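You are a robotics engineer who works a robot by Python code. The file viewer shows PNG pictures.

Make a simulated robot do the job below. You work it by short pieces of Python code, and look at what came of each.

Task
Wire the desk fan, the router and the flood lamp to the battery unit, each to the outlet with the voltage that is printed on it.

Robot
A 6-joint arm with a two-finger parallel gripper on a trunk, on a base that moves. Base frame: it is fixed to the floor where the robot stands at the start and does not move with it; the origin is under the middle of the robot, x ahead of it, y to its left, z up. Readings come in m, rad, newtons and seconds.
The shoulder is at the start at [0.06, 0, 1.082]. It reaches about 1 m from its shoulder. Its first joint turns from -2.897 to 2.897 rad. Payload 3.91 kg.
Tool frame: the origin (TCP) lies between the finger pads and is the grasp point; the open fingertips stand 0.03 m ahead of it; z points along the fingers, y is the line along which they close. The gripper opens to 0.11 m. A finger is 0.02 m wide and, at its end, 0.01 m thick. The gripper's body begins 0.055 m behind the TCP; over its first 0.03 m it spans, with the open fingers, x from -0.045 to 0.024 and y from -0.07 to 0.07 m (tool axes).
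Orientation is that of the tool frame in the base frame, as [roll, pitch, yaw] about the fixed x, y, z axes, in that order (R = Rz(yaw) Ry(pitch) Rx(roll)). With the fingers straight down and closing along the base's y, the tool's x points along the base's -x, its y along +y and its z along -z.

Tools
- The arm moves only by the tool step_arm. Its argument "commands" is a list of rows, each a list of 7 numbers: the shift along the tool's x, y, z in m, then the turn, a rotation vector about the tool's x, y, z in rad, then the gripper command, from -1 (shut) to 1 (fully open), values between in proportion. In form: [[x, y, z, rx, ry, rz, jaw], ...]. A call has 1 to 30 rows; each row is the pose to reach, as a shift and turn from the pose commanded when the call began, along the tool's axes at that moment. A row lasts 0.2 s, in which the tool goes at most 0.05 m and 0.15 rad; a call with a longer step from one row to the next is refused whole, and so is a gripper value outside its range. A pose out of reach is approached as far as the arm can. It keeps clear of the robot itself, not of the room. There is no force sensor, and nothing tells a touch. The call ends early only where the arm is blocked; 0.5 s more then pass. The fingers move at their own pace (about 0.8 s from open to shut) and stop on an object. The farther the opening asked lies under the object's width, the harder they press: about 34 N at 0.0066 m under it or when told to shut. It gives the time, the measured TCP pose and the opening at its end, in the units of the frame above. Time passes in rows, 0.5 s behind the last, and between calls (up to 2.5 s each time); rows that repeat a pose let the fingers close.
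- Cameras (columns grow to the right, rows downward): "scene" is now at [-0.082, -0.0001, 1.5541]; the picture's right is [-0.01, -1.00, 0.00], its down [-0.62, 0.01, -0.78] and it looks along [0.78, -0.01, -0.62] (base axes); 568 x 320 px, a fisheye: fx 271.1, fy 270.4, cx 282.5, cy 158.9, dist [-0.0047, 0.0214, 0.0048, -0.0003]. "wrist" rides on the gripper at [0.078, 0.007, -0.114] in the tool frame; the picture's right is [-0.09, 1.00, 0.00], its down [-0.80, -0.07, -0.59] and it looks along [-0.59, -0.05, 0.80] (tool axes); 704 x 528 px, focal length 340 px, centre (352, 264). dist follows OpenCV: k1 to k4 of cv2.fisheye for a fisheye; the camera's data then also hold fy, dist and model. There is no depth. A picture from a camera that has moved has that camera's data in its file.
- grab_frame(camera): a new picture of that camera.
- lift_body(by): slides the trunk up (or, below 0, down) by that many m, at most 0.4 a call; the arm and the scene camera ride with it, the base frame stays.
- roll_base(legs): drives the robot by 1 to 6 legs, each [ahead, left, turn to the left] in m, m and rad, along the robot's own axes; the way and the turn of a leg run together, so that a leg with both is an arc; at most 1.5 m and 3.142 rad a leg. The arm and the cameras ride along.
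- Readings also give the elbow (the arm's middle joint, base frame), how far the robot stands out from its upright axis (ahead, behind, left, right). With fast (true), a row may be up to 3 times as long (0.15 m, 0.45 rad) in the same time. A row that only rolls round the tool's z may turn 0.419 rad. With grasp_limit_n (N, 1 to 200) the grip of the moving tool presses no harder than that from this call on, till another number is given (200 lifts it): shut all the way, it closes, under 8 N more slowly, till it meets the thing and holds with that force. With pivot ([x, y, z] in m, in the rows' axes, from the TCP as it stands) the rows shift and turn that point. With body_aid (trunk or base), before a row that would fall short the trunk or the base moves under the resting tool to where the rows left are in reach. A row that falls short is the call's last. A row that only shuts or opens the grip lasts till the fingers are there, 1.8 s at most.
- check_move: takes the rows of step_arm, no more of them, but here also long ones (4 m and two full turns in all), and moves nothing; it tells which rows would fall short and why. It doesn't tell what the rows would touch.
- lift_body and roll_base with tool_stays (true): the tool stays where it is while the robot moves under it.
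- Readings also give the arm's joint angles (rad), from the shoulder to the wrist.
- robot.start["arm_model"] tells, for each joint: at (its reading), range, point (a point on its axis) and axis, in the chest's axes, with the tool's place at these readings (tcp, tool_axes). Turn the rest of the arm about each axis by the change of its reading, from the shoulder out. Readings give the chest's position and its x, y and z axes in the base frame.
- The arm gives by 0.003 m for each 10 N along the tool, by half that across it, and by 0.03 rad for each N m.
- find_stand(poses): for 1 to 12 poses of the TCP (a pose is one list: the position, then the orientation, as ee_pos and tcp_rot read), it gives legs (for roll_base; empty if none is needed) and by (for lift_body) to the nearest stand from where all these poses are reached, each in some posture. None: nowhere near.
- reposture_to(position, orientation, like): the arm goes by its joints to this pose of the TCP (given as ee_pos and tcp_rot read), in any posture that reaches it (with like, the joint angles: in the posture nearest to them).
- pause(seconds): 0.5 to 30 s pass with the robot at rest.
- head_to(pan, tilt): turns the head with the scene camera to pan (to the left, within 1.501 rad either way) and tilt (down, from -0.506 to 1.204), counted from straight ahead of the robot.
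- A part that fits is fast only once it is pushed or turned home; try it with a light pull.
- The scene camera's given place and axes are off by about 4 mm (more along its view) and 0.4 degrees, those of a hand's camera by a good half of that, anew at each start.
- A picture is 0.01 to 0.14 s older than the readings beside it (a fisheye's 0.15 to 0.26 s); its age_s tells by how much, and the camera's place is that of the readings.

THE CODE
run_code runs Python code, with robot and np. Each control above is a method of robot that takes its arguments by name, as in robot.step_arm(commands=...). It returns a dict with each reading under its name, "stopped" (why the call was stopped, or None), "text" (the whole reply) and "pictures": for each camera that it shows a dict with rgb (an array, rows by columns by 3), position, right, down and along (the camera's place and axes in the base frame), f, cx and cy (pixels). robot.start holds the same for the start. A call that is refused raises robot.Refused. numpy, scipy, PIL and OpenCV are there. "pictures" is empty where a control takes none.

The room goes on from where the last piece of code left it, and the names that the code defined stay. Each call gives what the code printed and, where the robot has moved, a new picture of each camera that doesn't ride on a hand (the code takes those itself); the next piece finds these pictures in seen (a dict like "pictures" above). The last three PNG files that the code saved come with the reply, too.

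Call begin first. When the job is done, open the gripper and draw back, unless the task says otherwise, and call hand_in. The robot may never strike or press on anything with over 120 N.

Request:
begin()

```text
The code runs in /workdir/runs/start0.
time: 0.0
ee_pos: [0.4977, 0.0987, 1.1959]
tcp_rot: [3.141, 0.001, 3.141]
grip_width: 0.11
joint angles: [-0.37, 0.337, 0.0, 1.384, 0.0, 1.421, 0.37]
elbow: [0.151, 0.0325, 1.5029]
trunk travel left (down, up): [-0.497, 0.043]
robot x, y, heading: [0.0007, -0.0019, -0.002]
stands out: [0.544, 0.28, 0.28, 0.28]
chest position: [-0.0001, 0.0014, 1.0813]
chest axes: [[1.0, 0.0, -0.0007], [0.0, 1.0, -0.0004], [0.0007, 0.0004, 1.0]]
head pan, tilt: [-0.009, 0.674]
at 0 s; pictures: scene
```

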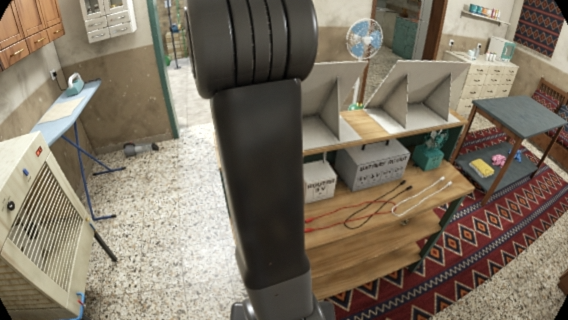

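```python
import pprint
from PIL import Image
print({k:v for k,v in robot.start.items() if k not in('pictures','text')})
print({k:v for k,v in robot.start['pictures']['scene'].items() if k!='rgb'})
r=robot.grab_frame(camera='wrist')
print(r['text'])
p=r['pictures']['wrist']
print({k:v for k,v in p.items() if k!='rgb'})
Image.fromarray(p['rgb']).save('w.png')
Image.fromarray(robot.start['pictures']['scene']['rgb']).resize((1704,960),Image.LANCZOS).save('s.png')
```

```text
{'stopped': None, 'time': 0.0, 'ee_pos': [0.4977, 0.0987, 1.1959], 'tcp_rot': [3.141, 0.001, 3.141], 'grip_width': 0.11, 'joint angles': [-0.37, 0.337, 0.0, 1.384, 0.0, 1.421, 0.37], 'elbow': [0.151, 0.0325, 1.5029], 'trunk travel left (down, up)': [-0.497, 0.043], 'robot x, y, heading': [0.0007, -0.0019, -0.002], 'stands out': [0.544, 0.28, 0.28, 0.28], 'chest position': [-0.0001, 0.0014, 1.0813], 'chest axes': [[1.0, 0.0, -0.0007], [0.0, 1.0, -0.0004], [0.0007, 0.0004, 1.0]], 'head pan, tilt': [-0.009, 0.674], 'arm_model': {'at': [-0.36984, 0.33598, 0.0, 1.38405, 0.0, 1.4214, 0.36984], 'range': [[-2.86234, 2.86234], [-1.46608, 2.05949], [0.0, 0.0], [0.03491, 2.6529], [-2.86234, 2.86234], [-2.00713, 2.00713], [-3.00197, 3.00197]], 'point': [[0.0594, -0.0003, -0.1798], [0.0592, -0.0004, 0.0002], [0.0988, 0.0149, 0.122], [0.1471, 0.0336, 0.4227], [0.2464, 0.0721, 0.3562], [0.4957, 0.099, 0.32], [0.4957, 0.099, 0.25]], 'axis': [[0.0007, 0.0004, -1.0], [-0.3615, 0.9324, 0.0001], [0.0, 0.0, 0.0], [-0.3615, 0.9324, 0.0001], [0.9221, 0.3576, -0.148], [-0.3615, 0.9324, 0.0], [0.0007, 0.0003, -1.0]], 'slides': [False, False, False, False, False, False, False], 'tcp': [0.4958, 0.099, 0.115], 'tool_axes': [[-1.0, 0.0, -0.0007], [0.0, 1.0, 0.0003], [0.0007, 0.0003, -1.0]]}}
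{'position': array([-8.2000e-02, -1.0000e-04,  1.5541e+00]), 'right': array([-8.7e-03, -1.0e+00,  4.0e-04]), 'down': array([-0.6244,  0.0051, -0.7811]), 'along': array([ 0.7811, -0.007 , -0.6244]), 'f': 271.1, 'cx': 282.5, 'cy': 158.9, 'fy': 270.4, 'dist': array([-0.0047,  0.0214,  0.0048, -0.0003]), 'model': 'fisheye', 'age_s': 0.247}
taken
{'position': array([0.4201, 0.1076, 1.3093]), 'right': array([ 0.0896,  0.996 , -0.0018]), 'down': array([ 0.8014, -0.071 ,  0.594 ]), 'along': array([ 0.5914, -0.0546, -0.8045]), 'f': 340.2, 'cx': 352.0, 'cy': 264.0, 'age_s': 0.051}
at 0 s; pictures: w.png, s.png
```

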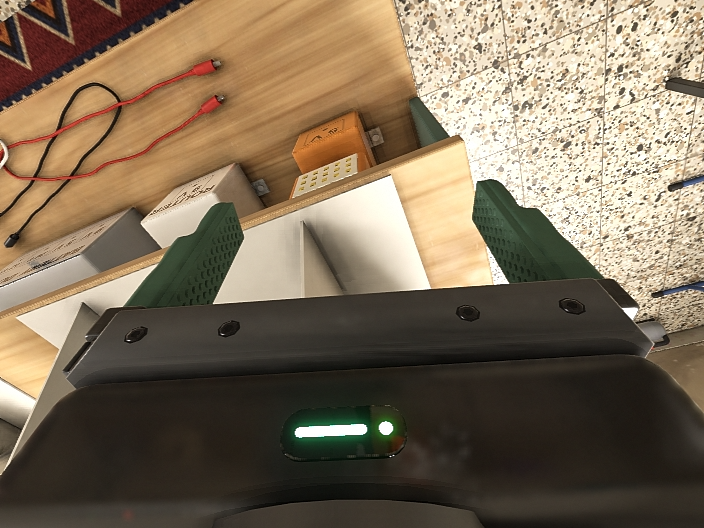

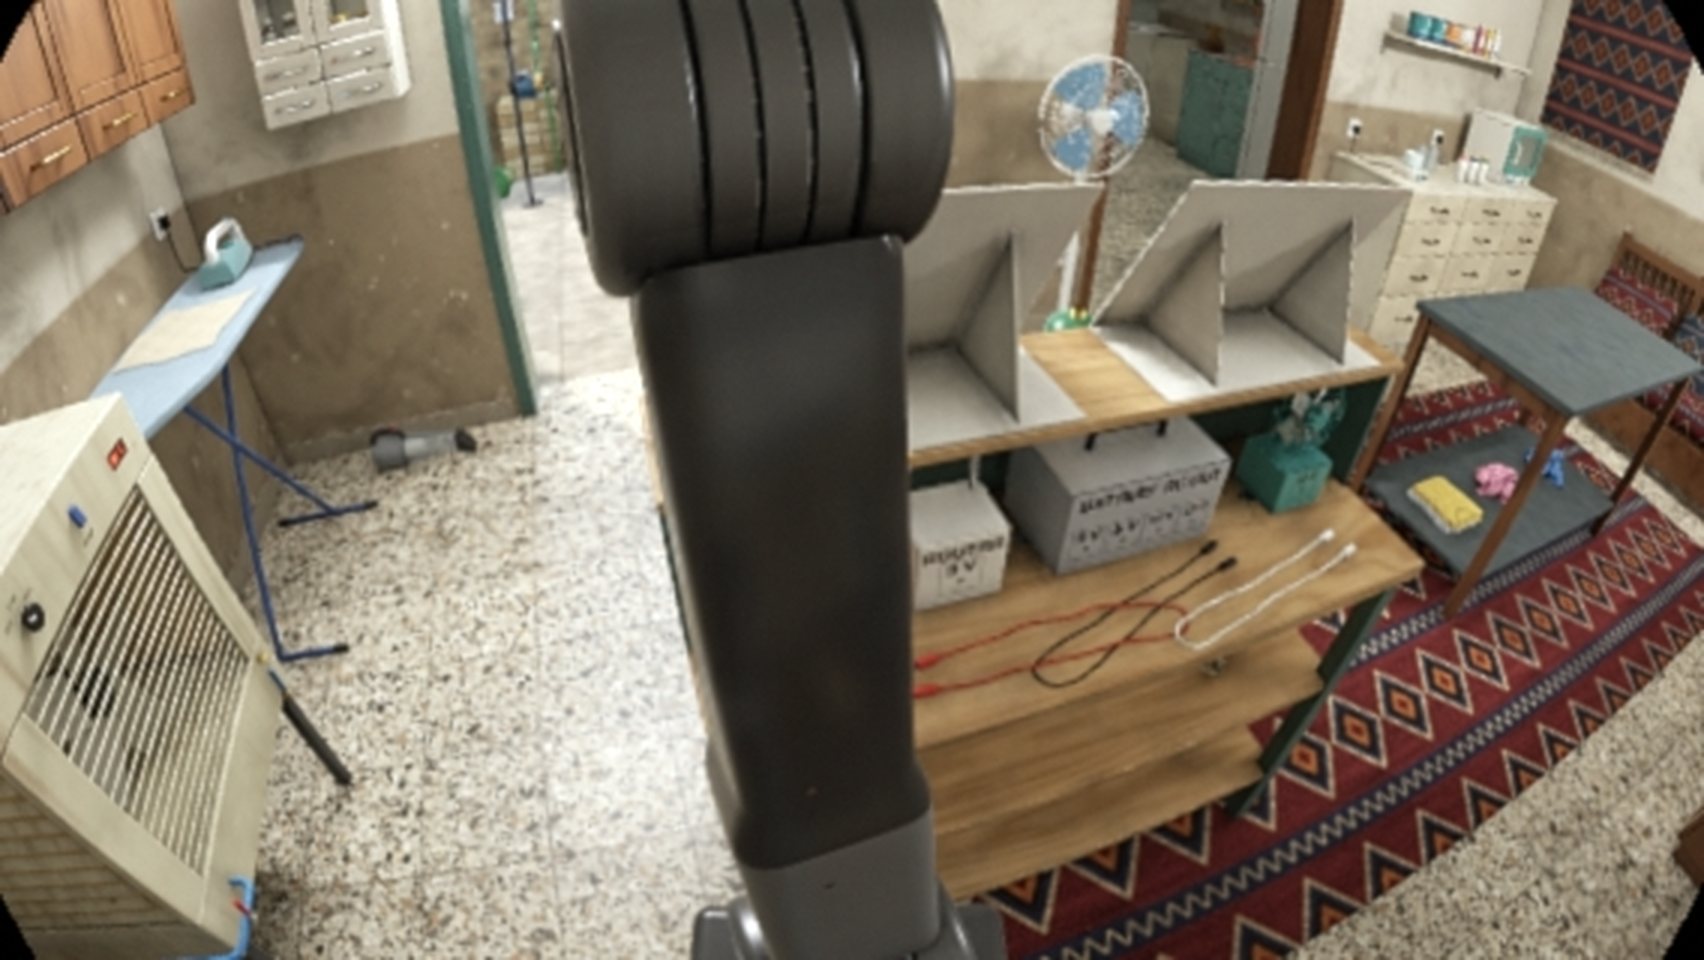

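```python
import cv2, pickle
from scipy.spatial.transform import Rotation as Rot
S={'last':robot.start}
def upd(r):
    if 'ee_pos' in r: S['last']=r
    return r
def pose(r=None):
    r=r or S['last']
    return np.array(r['ee_pos']),Rot.from_euler('xyz',r['tcp_rot']).as_matrix()
def ray(p,u,v):
    if p.get('model')=='fisheye':
        x=(u-p['cx'])/p['f'];y=(v-p['cy'])/p['fy']
        td=np.hypot(x,y);t=td;k=p['dist']
        for i in range(20):
            t=td/(1+k[0]*t**2+k[1]*t**4+k[2]*t**6+k[3]*t**8)
        s=np.sin(t)/max(td,1e-9)
        d=p['right']*x*s+p['down']*y*s+p['along']*np.cos(t)
    else:
        d=p['right']*(u-p['cx'])/p['f']+p['down']*(v-p['cy'])/p['f']+p['along']
    return np.array(p['position']),d/np.linalg.norm(d)
def proj(p,X):
    d=np.asarray(X,float)-p['position']
    x,y,z=d@p['right'],d@p['down'],d@p['along']
    if p.get('model')=='fisheye':
        r=np.hypot(x,y);t=np.arctan2(r,z);k=p['dist']
        td=t*(1+k[0]*t**2+k[1]*t**4+k[2]*t**6+k[3]*t**8)
        return np.stack([p['cx']+p['f']*td*x/r,p['cy']+p['fy']*td*y/r],-1)
    return np.stack([p['cx']+p['f']*x/z,p['cy']+p['f']*y/z],-1)
def tri(obs):
    A=np.zeros((3,3));b=np.zeros(3)
    for p,u,v in obs:
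        o,d=ray(p,u,v);M=np.eye(3)-np.outer(d,d);A+=M;b+=M@o
    X=np.linalg.solve(A,b)
    return X,[np.round(proj(p,X)-[u,v],1) for p,u,v in obs]
def onz(p,u,v,z):
    o,d=ray(p,u,v);return o+d*(z-o[2])/d[2]
def onplane(p,u,v,P0,n):
    o,d=ray(p,u,v);return o+d*((P0-o)@n)/(d@n)
P={}
def snap(cam,name,scale=1,save=True):
    p=robot.grab_frame(camera=cam)['pictures'][cam];P[name]=p
    p['tcp']=pose()
    if save:
        im=Image.fromarray(p['rgb'])
        if scale!=1: im=im.resize((int(im.width*scale),int(im.height*scale)),Image.LANCZOS)
        im.save(name+'.png')
    return p
def crop(name,u0,v0,u1,v1,s=6,out=None,grid=10,marks=()):
    from PIL import ImageDraw
    p=P[name]
    im=Image.fromarray(p['rgb']).crop((u0,v0,u1,v1)).resize(((u1-u0)*s,(v1-v0)*s),Image.BICUBIC)
    d=ImageDraw.Draw(im)
    if grid:
        for u in range((u0//grid+1)*grid,u1,grid):
            x=(u-u0+.5)*s;d.line([(x,0),(x,8)],fill='cyan');d.text((x+2,8),str(u),fill='cyan')
        for v in range((v0//grid+1)*grid,v1,grid):
            y=(v-v0+.5)*s;d.line([(0,y),(8,y)],fill='cyan');d.text((10,y-5),str(v),fill='cyan')
    for m in marks:
        x=(m[0]-u0+.5)*s;y=(m[1]-v0+.5)*s
        d.line([(x-5,y),(x+5,y)],fill='magenta');d.line([(x,y-5),(x,y+5)],fill='magenta')
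    im.save((out or name+'_c')+'.png')
P['s0']=robot.start['pictures']['scene'];P['w0']=p
r=upd(robot.head_to(pan=-0.55,tilt=0.7));print(r['text'])
snap('scene','s1',3);
```

```text
time: 1.4
ee_pos: [0.4973, 0.0984, 1.196]
tcp_rot: [3.141, -0.001, 3.141]
grip_width: 0.11
joint angles: [-0.37, 0.335, 0.0, 1.384, 0.0, 1.422, 0.37]
elbow: [0.151, 0.0325, 1.5029]
trunk travel left (down, up): [-0.497, 0.043]
robot x, y, heading: [0.0007, -0.0019, -0.002]
stands out: [0.544, 0.28, 0.28, 0.28]
chest position: [-0.0001, 0.0014, 1.0813]
chest axes: [[1.0, 0.0, -0.0007], [0.0, 1.0, -0.0004], [0.0007, 0.0004, 1.0]]
head pan, tilt: [-0.55, 0.702]
at 1 s; pictures: scene, s1.png
```

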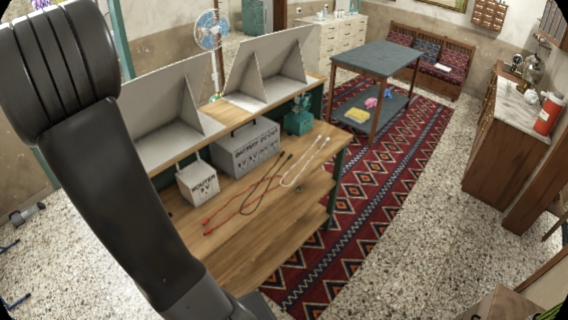

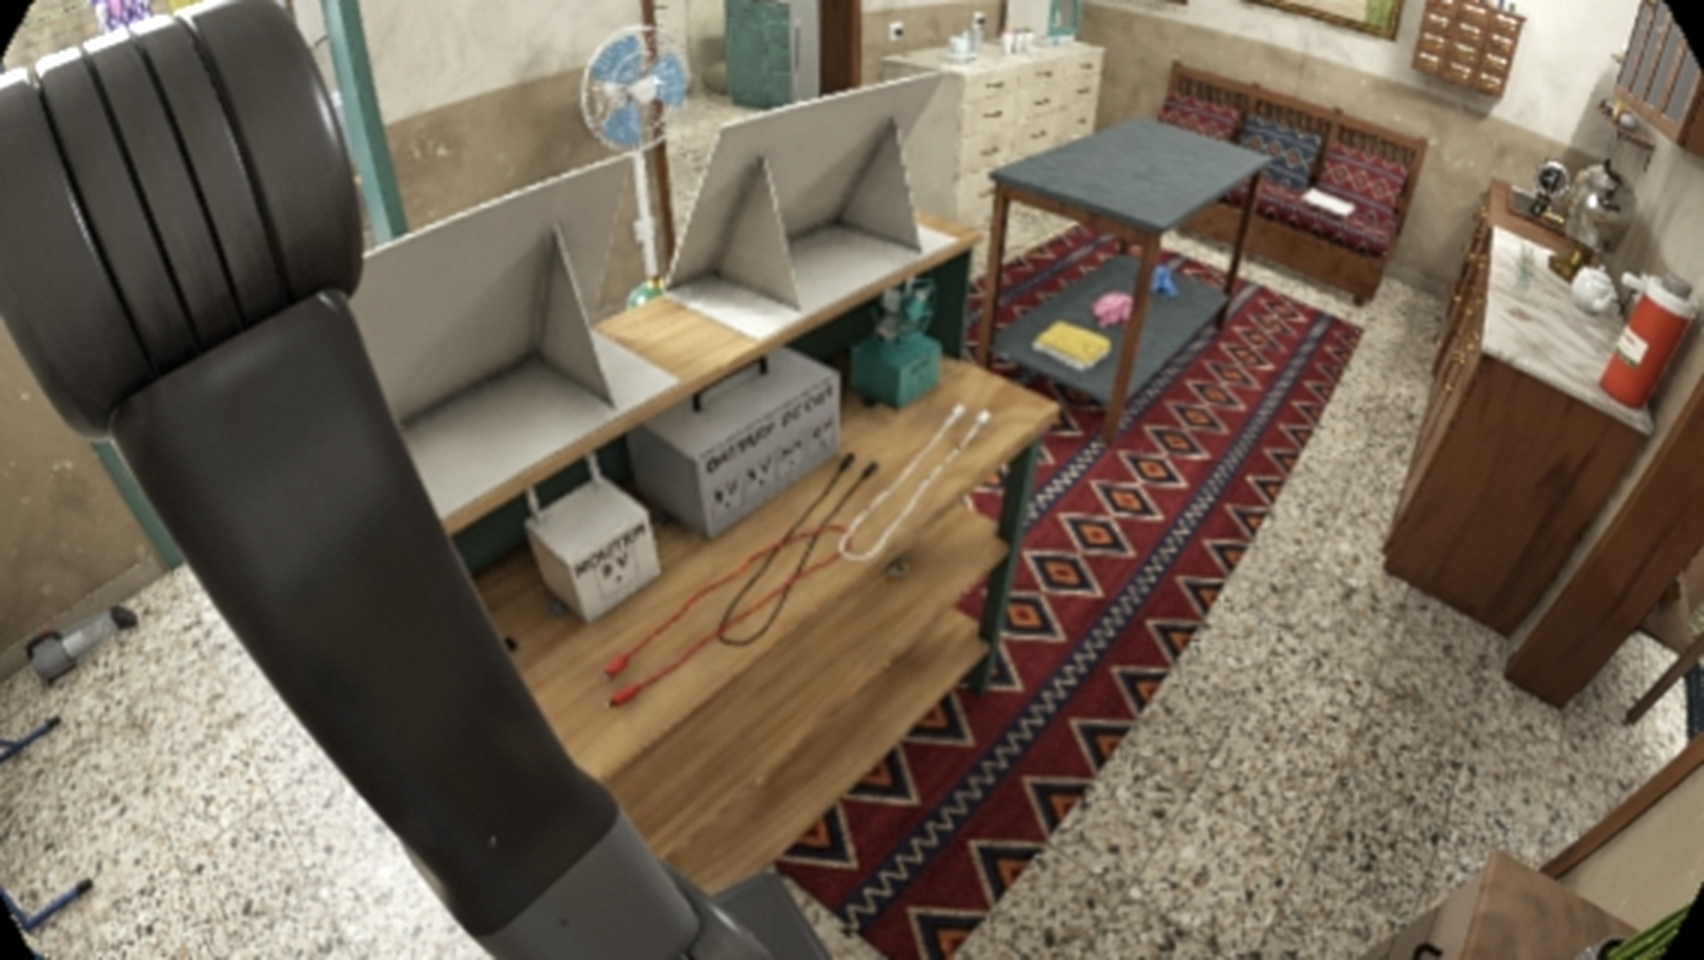

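```python
np.set_printoptions(precision=4,suppress=True,linewidth=150)
def s3(x): return (x+.5)/3-.5
print(tri([(P['w0'],204,68),(P['s1'],s3(626),s3(695))]))
print(tri([(P['w0'],210,104),(P['s1'],s3(618),s3(665))]))
print(tri([(P['w0'],91,84),(P['s1'],s3(729),s3(643))]))
print(tri([(P['w0'],11,241),(P['s1'],s3(845),s3(462))]))
print('router top corner',tri([(P['w0'],141,222),(P['s1'],s3(648),s3(513))]))
```

```text
(array([ 0.4615, -0.092 ,  0.8068]), [array([-2.3,  1.6]), array([-0.6,  0.9])])
(array([ 0.504 , -0.0985,  0.8085]), [array([-2.4,  1.8]), array([-0.6,  1. ])])
(array([ 0.4615, -0.2277,  0.8259]), [array([ 1.4, -1.4]), array([ 0.2, -0.7])])
(array([ 0.6875, -0.5181,  0.8073]), [array([-0.4,  0.5]), array([-0. ,  0.2])])
router top corner (array([ 0.6254, -0.2038,  0.9024]), [array([-1.6,  1.8]), array([-0.2,  0.8])])
at 1 s; pictures: none, as the robot has not moved
```

```python
z=0.80
for n,(u,v) in dict(FR=(1059,410),front1=(600,781),front2=(960,497),batL=(711,538),batR=(839,455),routL=(587,622),routR=(661,569),fanL=(897,408),fanR=(938,382),wh1=(957,410),wh2=(984,416)).items():
    print(n,onz(P['s1'],s3(u),s3(v),z))
for n,(u,v) in dict(f1=(0,113),f2=(194,0),l1=(394,0),l2=(416,95),lampa=(362,111),lampb=(301,138)).items():
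    print(n,onz(P['w0'],u,v,z))
for zz in (1.0,1.05,1.1,1.15):
    print(zz,onz(P['w0'],461,136,zz),onz(P['w0'],0,314,zz),onz(P['s1'],s3(978),s3(233),zz),onz(P['s1'],s3(445),s3(525),zz))
```

```text
FR [ 0.6306 -0.893   0.8   ]
front1 [ 0.3772 -0.0283  0.8   ]
front2 [ 0.5459 -0.6208  0.8   ]
batL [ 0.6524 -0.2881  0.8   ]
batR [ 0.7153 -0.5246  0.8   ]
routL [ 0.5958 -0.0911  0.8   ]
routR [ 0.6334 -0.2076  0.8   ]
fanL [ 0.7708 -0.6662  0.8   ]
fanR [ 0.7982 -0.7685  0.8   ]
wh1 [ 0.7165 -0.7461  0.8   ]
wh2 [ 0.6811 -0.7736  0.8   ]
f1 [ 0.4884 -0.3957  0.8   ]
f2 [ 0.3911 -0.0785  0.8   ]
l1 [0.4123 0.1573 0.8   ]
l2 [0.5174 0.1854 0.8   ]
lampa [0.5311 0.1107 0.8   ]
lampb [0.5599 0.0193 0.8   ]
1.0 [0.5159 0.1952 1.    ] [ 0.6867 -0.3661  1.    ] [ 0.909  -0.9242  1.    ] [0.619  0.0228 1.    ]
1.05 [0.5004 0.181  1.05  ] [ 0.6436 -0.2895  1.05  ] [ 0.818  -0.8445  1.05  ] [0.5543 0.0168 1.05  ]
1.1 [0.4849 0.1669 1.1   ] [ 0.6005 -0.213   1.1   ] [ 0.7269 -0.7647  1.1   ] [0.4895 0.0107 1.1   ]
1.15 [0.4694 0.1527 1.15  ] [ 0.5574 -0.1364  1.15  ] [ 0.6359 -0.685   1.15  ] [0.4247 0.0046 1.15  ]
at 1 s; pictures: none, as the robot has not moved
```

```python
r=upd(robot.head_to(pan=-1.5,tilt=0.95))
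snap('scene','s2',3);
r=upd(robot.head_to(pan=1.5,tilt=0.95))
snap('scene','s3',2);
```

```text
at 6 s; pictures: scene, s2.png, s3.png
```

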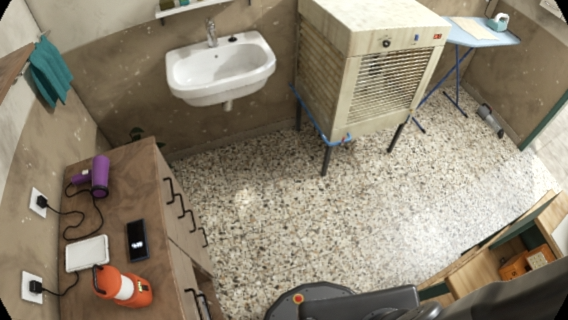

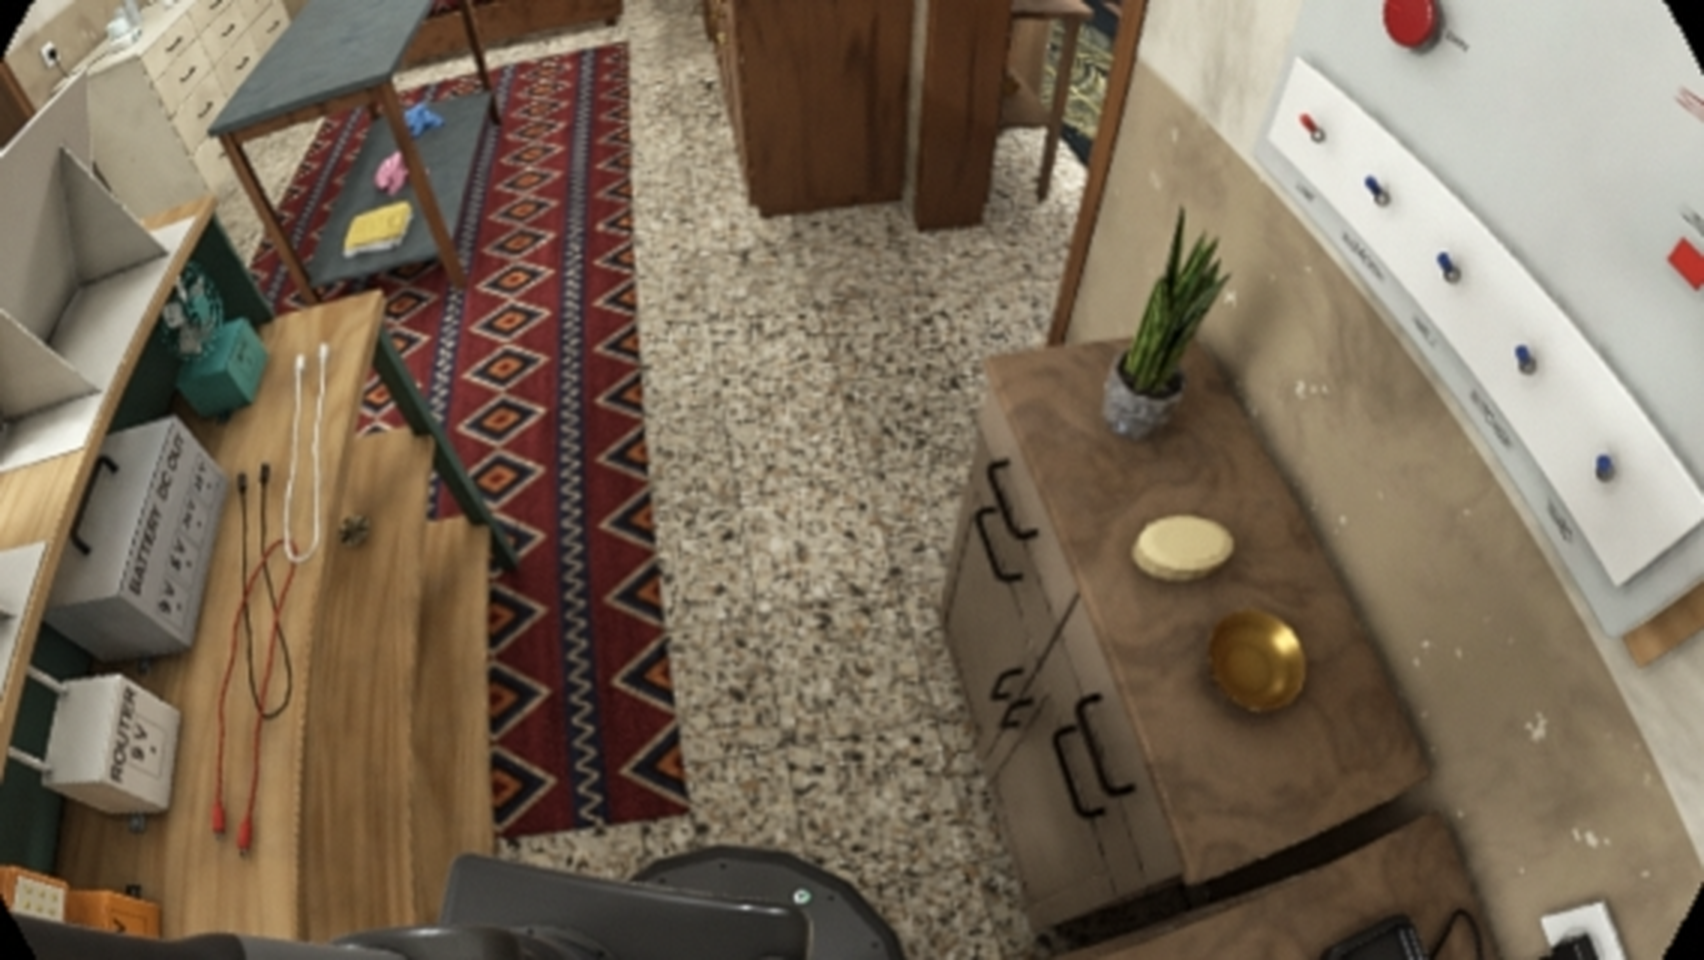

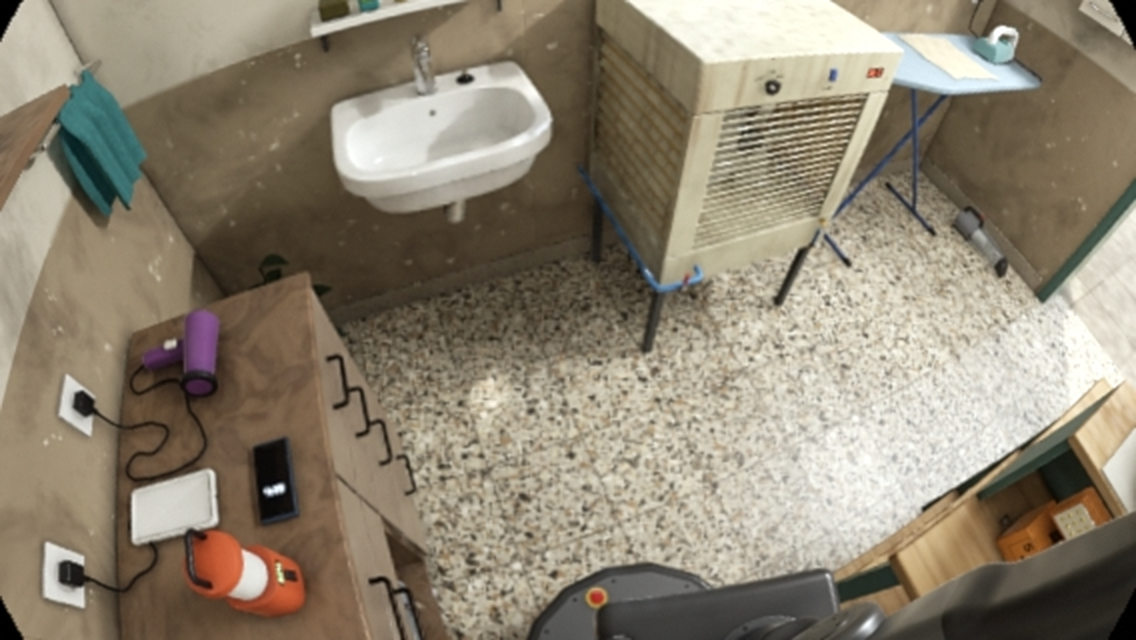

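```python
H=0.285
def B(X): 
    X=np.asarray(X);return np.array([X[0]*np.cos(H)+X[1]*np.sin(H),-X[0]*np.sin(H)+X[1]*np.cos(H),X[2]])
print(tri([(P['s1'],s3(1493),s3(853)),(P['s2'],s3(986),s3(358))]))
for u,v in [(945,615),(1040,930),(690,812),(632,45),(500,836)]:
    print(B(onz(P['s2'],s3(u),s3(v),0)))
for zz in (0.7,0.8,0.9):
  for u,v in [(986,358),(1187,884)]:
    print(B(onz(P['s2'],s3(u),s3(v),zz)))
for u,v in [(382,292),(330,560),(300,900)]:
    print(B(onz(P['s2'],s3(u),s3(v),.8)))
```

```text
(array([-0.2962, -0.8572,  0.7336]), [array([ 0.6, -0.6]), array([-0.1,  0.8])])
[-0.533  -0.7096  0.    ]
[-0.5367 -0.0345  0.    ]
[ 0.0474 -0.399   0.    ]
[ 0.0525 -3.7464  0.    ]
[ 0.4355 -0.3992  0.    ]
[-0.5416 -0.7737  0.7   ]
[-0.5372 -0.0265  0.7   ]
[-0.4978 -0.6836  0.8   ]
[-0.4939 -0.0262  0.8   ]
[-0.4541 -0.5935  0.9   ]
[-0.4507 -0.0259  0.9   ]
[ 0.3502 -1.0422  0.8   ]
[ 0.3389 -0.5491  0.8   ]
[ 0.3439 -0.1516  0.8   ]
at 6 s; pictures: none, as the robot has not moved
```

```python
r=upd(robot.head_to(pan=0,tilt=0.7))
r=upd(robot.roll_base(legs=[[-0.125,-0.035,0],[0,0,0.287],[0,-0.40,0]]));print(r['text'])
snap('wrist','w1');
```

```text
time: 12.3
ee_pos: [0.4293, -0.1581, 1.1968]
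tcp_rot: [-3.14, -0.001, -2.848]
grip_width: 0.11
joint angles: [-0.36, 0.344, 0.0, 1.377, 0.003, 1.422, 0.358]
elbow: [0.1209, -0.3232, 1.5056]
trunk travel left (down, up): [-0.497, 0.043]
robot x, y, heading: [-0.0132, -0.3988, 0.296]
stands out: [0.542, 0.281, 0.281, 0.28]
chest position: [-0.0207, -0.3954, 1.0819]
chest axes: [[0.9572, 0.2895, 0.0038], [-0.2894, 0.9572, -0.0049], [-0.005, 0.0036, 1.0]]
head pan, tilt: [-0.002, 0.698]
at 12 s; pictures: scene, w1.png
```

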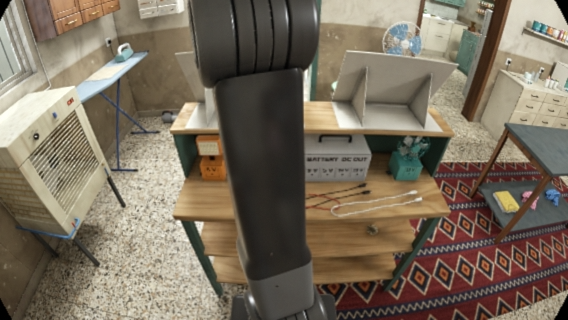

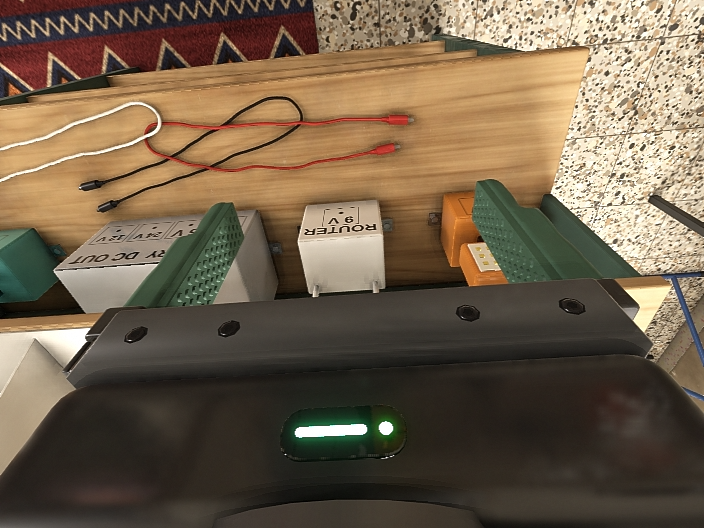

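```python
from scipy.spatial.transform import Slerp
def W(b):
    b=np.asarray(b,float);return np.array([b[0]*np.cos(H)-b[1]*np.sin(H),b[0]*np.sin(H)+b[1]*np.cos(H),b[2]])
def ori(yaw,tilt,flip=False):
    # yaw (deg) in the bench frame, tilt (deg) of fingers from straight down towards yaw
    y=np.radians(yaw)+H;a=np.radians(tilt)
    f=np.array([np.cos(y),np.sin(y),0]);up=np.array([0,0,1.])
    z=np.sin(a)*f-np.cos(a)*up;x=-np.cos(a)*f-np.sin(a)*up
    if flip:x=-x
    return np.stack([x,np.cross(z,x),z],1)
S['jaw']=1.0
def jawv(w): return float(np.clip(w/0.11*2-1,-1,1))
def mkrows(wps,p0,R0,step,rstep,jaw):
    rows=[];pc,Rc=p0,R0
    for p,R in wps:
        rv=Rot.from_matrix(Rc.T@R).as_rotvec()
        n=max(1,int(np.ceil(np.linalg.norm(p-pc)/step)),int(np.ceil(np.linalg.norm(rv)/rstep)))
        for i in range(1,n+1):
            pi=pc+(p-pc)*i/n;Ri=Rc@Rot.from_rotvec(rv*i/n).as_matrix()
            rows.append((pi,Ri))
        pc,Rc=p,R
    return rows
def rel(rows,p0,R0,jaw):
    return [[*map(float,R0.T@(p-p0)),*map(float,Rot.from_matrix(R0.T@R).as_rotvec()),jaw] for p,R in rows]
def status():
    p,R=pose();r=S['last']
    z=R[:,2]
    print('TCP(b)',B(p),'tilt %.1f'%np.degrees(np.arccos(-z[2])),'yaw %.1f'%np.degrees(np.arctan2(-R[0,1]*-1,R[1,1])*-1-H),'grip',r['grip_width'],'q',r['joint angles'],'stop',r['stopped'])
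S['cmd']=None
def path(wps,step=0.03,rstep=0.1,jaw=None,hold=1,quiet=False,**kw):
    if jaw is not None:S['jaw']=jaw
    p0,R0=S['cmd'] if S['cmd'] is not None else pose()
    rows=mkrows(wps,p0,R0,step,rstep,S['jaw'])
    rows+= [rows[-1]]*hold
    while rows:
        ch,rows=rows[:30],rows[30:]
        r=upd(robot.step_arm(commands=rel(ch,p0,R0,S['jaw']),**kw))
        p0,R0=ch[-1];S['cmd']=(p0,R0)
        if r['stopped']:
            print('STOPPED',r['text']);S['cmd']=None;break
    if not quiet:
        status()
        if S['cmd'] is not None: print('  err mm',(B(pose()[0]-p0)*1000).round(1),'rot',Rot.from_matrix(R0.T@pose()[1]).as_rotvec().round(4))
    return r
def go(b,R=None,**kw):
    if R is None:R=(S['cmd'] or pose())[1]
    return path([(W(b),R)],**kw)
def chk(wps):
    p0,R0=S['cmd'] if S['cmd'] is not None else pose()
    rows=mkrows(wps,p0,R0,0.1,0.3,1)
    print(robot.check_move(commands=rel(rows,p0,R0,S['jaw']))['text'])
status()
chk([(W([0.43,-0.31,0.95]),ori(0,35))])
```

```text
TCP(b) [ 0.3675 -0.2724  1.1968] tilt 0.1 yaw 0.5 grip 0.11 q [-0.36, 0.344, 0.0, 1.377, 0.003, 1.422, 0.358] stop None
would fall short: row 3 (row 3: the arm can't take that pose from this posture; short by 0.039 m and 0.087 rad; another posture of the arm reaches the last pose; with body_aid the robot looks for a place from which the rows are in reach)
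at 12 s; pictures: scene
```

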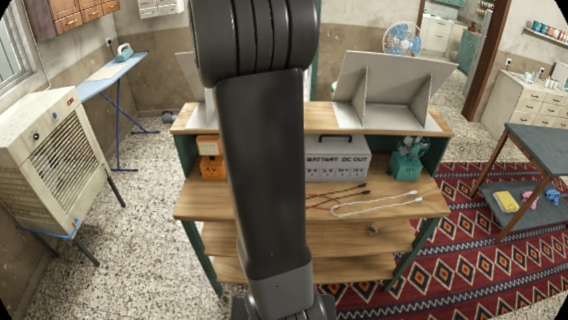

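```python
from scipy.optimize import least_squares
AM=robot.start['arm_model']
Q0=np.array(AM['at']);PT=np.array(AM['point']);AX=np.array(AM['axis']);RG=np.array(AM['range'])
TA=np.array(AM['tool_axes']).T;IDX=[0,1,3,4,5,6]
def fk(q,pts=False):
    R=np.eye(3);t=np.zeros(3);J=[]
    for i in range(7):
        J.append(R@PT[i]+t)
        if i==2:continue
        Ri=Rot.from_rotvec(AX[i]/np.linalg.norm(AX[i])*(q[i]-Q0[i])).as_matrix()
        t=t+R@(PT[i]-Ri@PT[i]);R=R@Ri
    if pts:return np.array(J)
    return R@np.array(AM['tcp'])+t,R@TA
def chest(r=None):
    r=r or S['last'];return np.array(r['chest position']),np.array(r['chest axes']).T
def ik(p,R,q0=None,ch=None):
    c,C=ch or chest()
    pl=C.T@(p-c);Rl=C.T@R
    q0=np.array(S['last']['joint angles'] if q0 is None else q0,float)
    def f(x):
        q=np.zeros(7);q[IDX]=x;a,A=fk(q)
        return np.r_[a-pl,0.3*Rot.from_matrix(A.T@Rl).as_rotvec()]
    s=least_squares(f,np.clip(q0[IDX],RG[IDX,0]+1e-3,RG[IDX,1]-1e-3),bounds=(RG[IDX,0],RG[IDX,1]))
    q=np.zeros(7);q[IDX]=s.x;return q,np.linalg.norm(s.fun)
def ikall(p,R,ch=None,n=25):
    out=[];rs=np.random.RandomState(0)
    for i in range(n):
        q0=rs.uniform(RG[:,0],RG[:,1]);q0[0]*=.3;q0[1]=rs.uniform(0,1);q0[3]=rs.uniform(1,2.3)
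        q,e=ik(p,R,q0,ch)
        if e<1e-3 and not any(np.abs(q-o).max()<.02 for o in out):out.append(q)
    return out
def mkchest(N,L,z,h=0):
    return W([N,L,z]),Rot.from_euler('z',H+h).as_matrix()
c,C=chest();a,A=fk(np.array(S['last']['joint angles']));print(c+C@a,pose()[0],B(c))
print(ikall(W([0.43,-0.31,0.95]),ori(0,35)))
for z in (1.08,0.95,0.85,0.75,0.65):
    print(z,ikall(W([0.52,-0.38,0.86]),ori(0,40),mkchest(-0.13,-0.38,z)))
```

```text
[ 0.4288 -0.1583  1.197 ] [ 0.4293 -0.1581  1.1968] [-0.131  -0.3736  1.0819]
[]
1.08 [array([-0.112 ,  0.9699,  0.    ,  1.5682,  0.6725, -0.1161, -0.5833]), array([ 0.1123,  0.9705,  0.    ,  1.5712,  2.4923,  0.1185, -2.5821])]
0.95 []
0.85 [array([-0.1363,  0.5336,  0.    ,  1.6413, -0.3142,  0.2871,  0.4067]), array([ 0.1345,  0.5334,  0.    ,  1.6402, -2.8347, -0.2877,  2.7431])]
0.75 [array([-0.1413,  0.4069,  0.    ,  1.4771, -0.1685,  0.5714,  0.2505])]
0.65 [array([-0.1423,  0.3407,  0.    ,  1.2674, -0.1224,  0.8447,  0.1907])]
at 12 s; pictures: none, as the robot has not moved
```

```python
r=upd(robot.lift_body(by=-0.18));status()
r=upd(robot.lift_body(by=-0.22,tool_stays=True));status();print(B(chest()[0]))
S['cmd']=None
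chk([(W([0.43,-0.31,0.95]),ori(0,35))])
```

```text
TCP(b) [ 0.3674 -0.2737  1.0172] tilt 0.1 yaw 0.5 grip 0.11 q [-0.36, 0.344, 0.0, 1.381, 0.003, 1.419, 0.36] stop None
TCP(b) [ 0.3671 -0.2738  1.0174] tilt 0.1 yaw 0.5 grip 0.11 q [-0.36, 0.33, 0.0, 0.864, 0.005, 1.95, 0.361] stop None
[-0.1308 -0.3777  0.7123]
every row is in reach
at 18 s; pictures: scene
```

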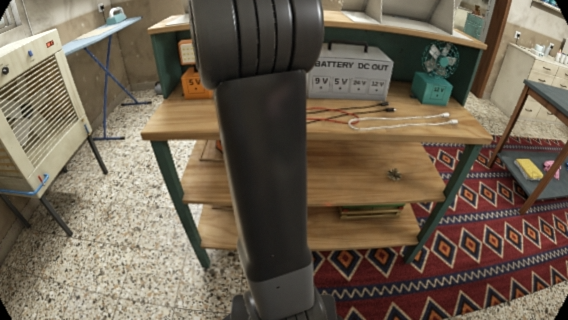

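```python
go([0.45,-0.31,0.92],ori(0,35))
snap('wrist','w2',1.5)
go([0.45,-0.10,0.92],ori(0,35))
snap('wrist','w3',1.5);
```

```text
TCP(b) [ 0.4528 -0.3119  0.9186] tilt 35.0 yaw -0.2 grip 0.11 q [-0.3, 0.23, 0.0, 1.403, -0.213, 0.934, 0.387] stop None
  err mm [ 2.8 -1.9 -1.4] rot [ 0.002  -0.0001  0.002 ]
TCP(b) [ 0.4498 -0.0999  0.9141] tilt 35.0 yaw -0.2 grip 0.11 q [-0.709, 0.414, 0.0, 1.22, -0.44, 1.07, 0.846] stop None
  err mm [-0.2  0.1 -5.9] rot [ 0.004  -0.0001  0.002 ]
at 23 s; pictures: scene, w2.png, w3.png
```

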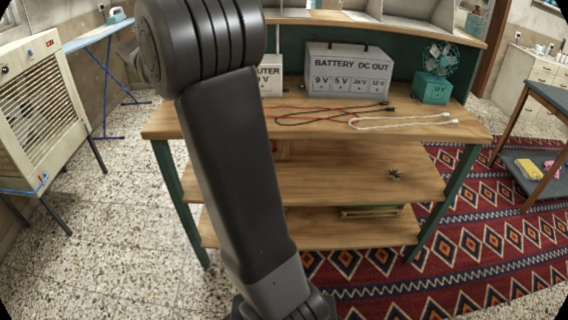

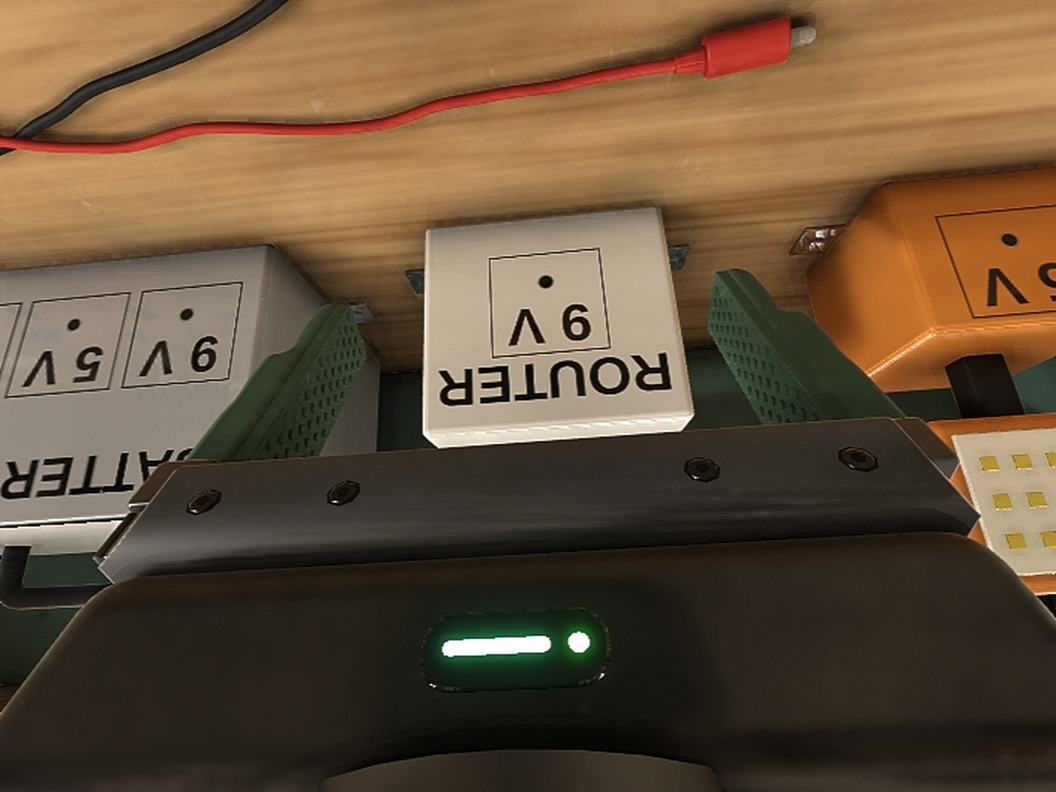

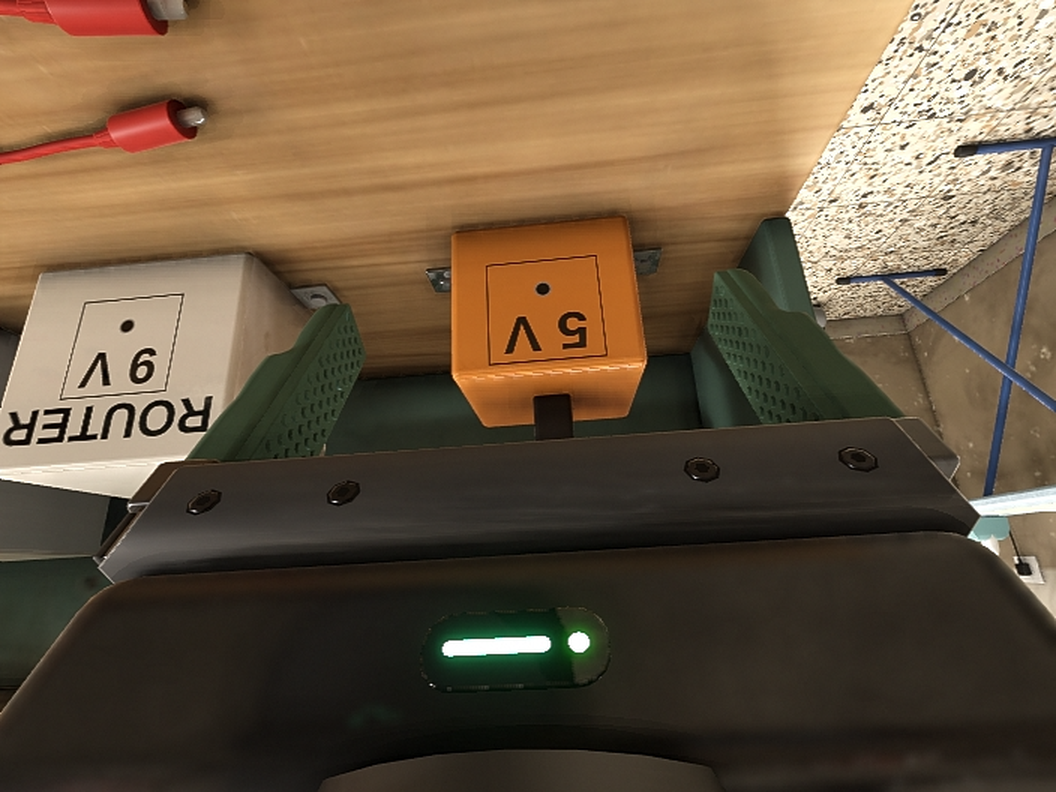

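```python
print(B(chest()[0]),S['last']['chest axes'])
go([0.45,-0.10,0.92],hold=3);print(B(chest()[0]))
go([0.45,-0.10,0.92],hold=3);print(B(chest()[0]))
go([0.45,-0.58,0.92],hold=3);print(B(chest()[0]))
snap('wrist','w4',1.5)
go([0.45,-0.88,0.92],hold=3);print(B(chest()[0]))
snap('wrist','w5',1.5);
```

```text
[-0.1308 -0.3774  0.7123] [[0.9572, 0.2892, 0.0039], [-0.2892, 0.9572, -0.0048], [-0.0051, 0.0035, 1.0]]
TCP(b) [ 0.4498 -0.1     0.9139] tilt 35.0 yaw -0.2 grip 0.11 q [-0.709, 0.414, 0.0, 1.22, -0.438, 1.068, 0.846] stop None
  err mm [-0.2 -0.  -6.1] rot [ 0.002  -0.0001  0.002 ]
[-0.1307 -0.3774  0.7123]
TCP(b) [ 0.4499 -0.1     0.9139] tilt 35.0 yaw -0.2 grip 0.11 q [-0.709, 0.414, 0.0, 1.22, -0.438, 1.068, 0.846] stop None
  err mm [-0.1 -0.  -6.1] rot [ 0.002  -0.0001  0.002 ]
[-0.1307 -0.3774  0.7123]
TCP(b) [ 0.4501 -0.5819  0.9183] tilt 35.0 yaw -0.1 grip 0.11 q [0.34, 0.319, 0.0, 1.222, 0.222, 1.031, -0.389] stop None
  err mm [ 0.1 -1.9 -1.7] rot [ 0.0014 -0.0001  0.0012]
[-0.1301 -0.3776  0.7129]
TCP(b) [ 0.4529 -0.8819  0.9169] tilt 35.0 yaw -0.2 grip 0.11 q [0.81, 0.822, 0.0, 0.431, 0.426, 1.45, -0.757] stop None
  err mm [ 2.9 -1.9 -3.1] rot [ 0.002  -0.0001  0.002 ]
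[-0.1295 -0.3774  0.7135]
at 31 s; pictures: scene, w4.png, w5.png
```

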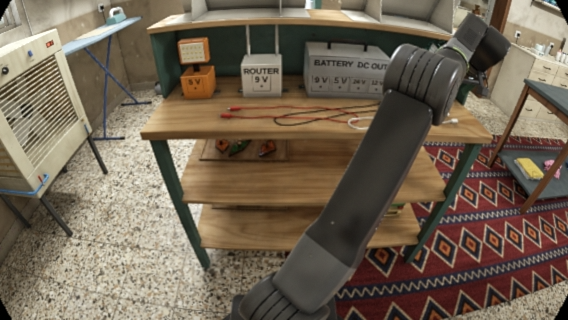

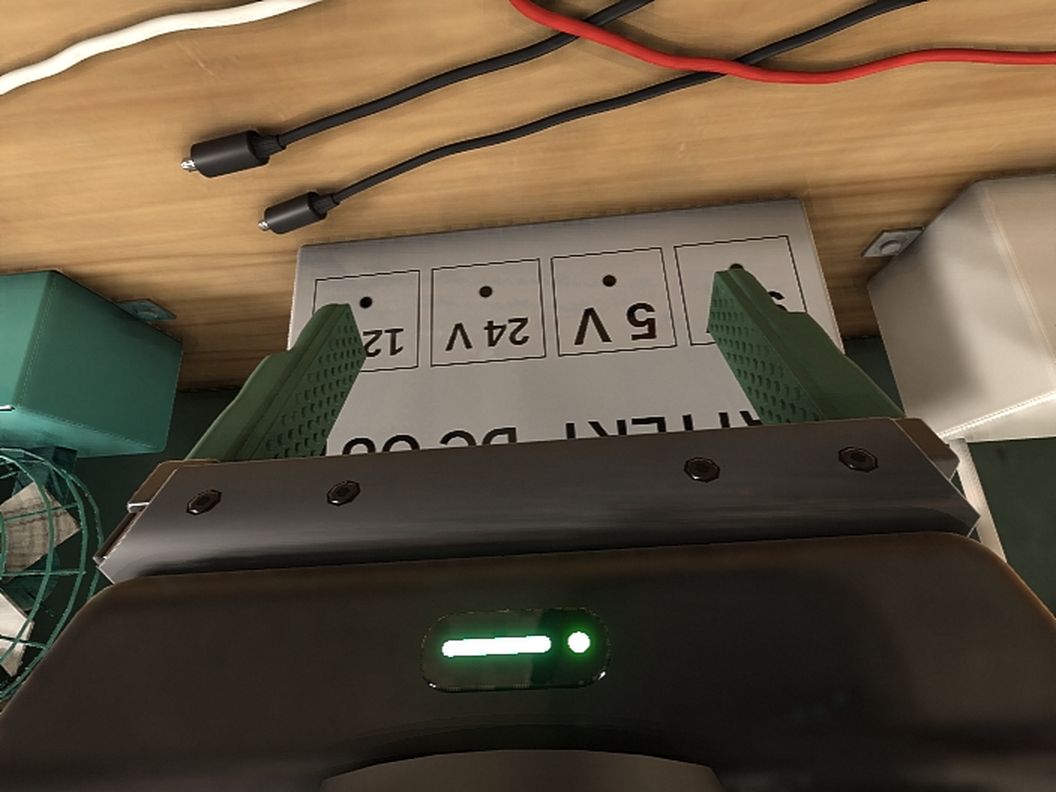

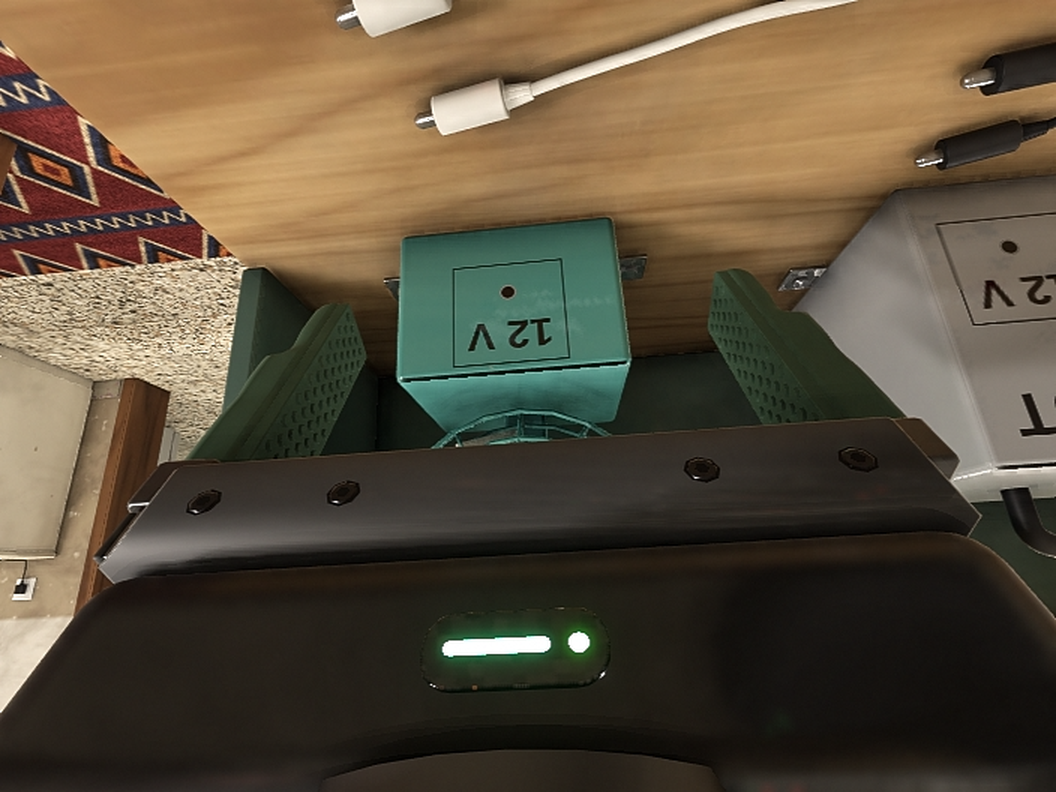

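```python
views=[([0.45,-0.66,0.90],ori(0,28)),([0.47,-0.60,0.89],ori(25,30)),([0.47,-0.56,0.89],ori(-25,30)),([0.47,-0.52,0.88],ori(0,45)),([0.46,-0.55,0.93],ori(0,15)),([0.46,-0.42,0.88],ori(0,28)),([0.47,-0.42,0.90],ori(-35,28))]
for i,(b,R) in enumerate(views):
    go(b,R,hold=2);snap('wrist','c%d'%i,save=False)
ims=[P['c%d'%i]['rgb'][:330] for i in range(7)]+[np.zeros((330,704,3),np.uint8)]
Image.fromarray(np.vstack([np.hstack(ims[i:i+2]) for i in range(0,8,2)])).save('m.png')
```

```text
TCP(b) [ 0.4543 -0.6611  0.8978] tilt 28.4 yaw -0.0 grip 0.11 q [0.475, 0.464, 0.0, 1.049, 0.234, 1.196, -0.503] stop None
  err mm [ 4.3 -1.1 -2.2] rot [-0.0004 -0.0063  0.0004]
TCP(b) [ 0.4725 -0.6019  0.8874] tilt 30.1 yaw 25.2 grip 0.11 q [0.433, 0.487, 0.0, 1.021, 0.405, 1.299, -0.909] stop None
  err mm [ 2.5 -1.9 -2.6] rot [ 0.0015 -0.0014 -0.0054]
TCP(b) [ 0.4722 -0.5621  0.8874] tilt 30.2 yaw -24.9 grip 0.11 q [0.182, 0.379, 0.0, 1.272, -0.152, 0.986, 0.311] stop None
  err mm [ 2.2 -2.1 -2.6] rot [-0.0025 -0.0034 -0.0015]
TCP(b) [ 0.4734 -0.5211  0.8791] tilt 45.3 yaw -0.1 grip 0.11 q [0.209, 0.286, 0.0, 1.436, 0.232, 0.656, -0.326] stop None
  err mm [ 3.4 -1.1 -0.9] rot [ 0.0035 -0.0046 -0.0011]
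TCP(b) [ 0.4612 -0.5499  0.9272] tilt 15.1 yaw -0.2 grip 0.11 q [0.232, 0.452, 0.0, 0.967, 0.063, 1.47, -0.218] stop None
  err mm [ 1.2  0.1 -2.8] rot [-0.0017 -0.0012  0.0033]
TCP(b) [ 0.4617 -0.4224  0.8809] tilt 28.0 yaw -0.1 grip 0.11 q [-0.031, 0.304, 0.0, 1.351, -0.017, 1.002, 0.047] stop None
  err mm [ 1.7 -2.4  0.9] rot [-0.0015 -0.0003  0.0021]
TCP(b) [ 0.4709 -0.4226  0.8981] tilt 28.2 yaw -34.8 grip 0.11 q [-0.14, 0.356, 0.0, 1.297, -0.36, 1.143, 0.85] stop None
  err mm [ 0.9 -2.6 -1.9] rot [-0.0009 -0.0043 -0.0029]
at 44 s; pictures: scene, m.png
```

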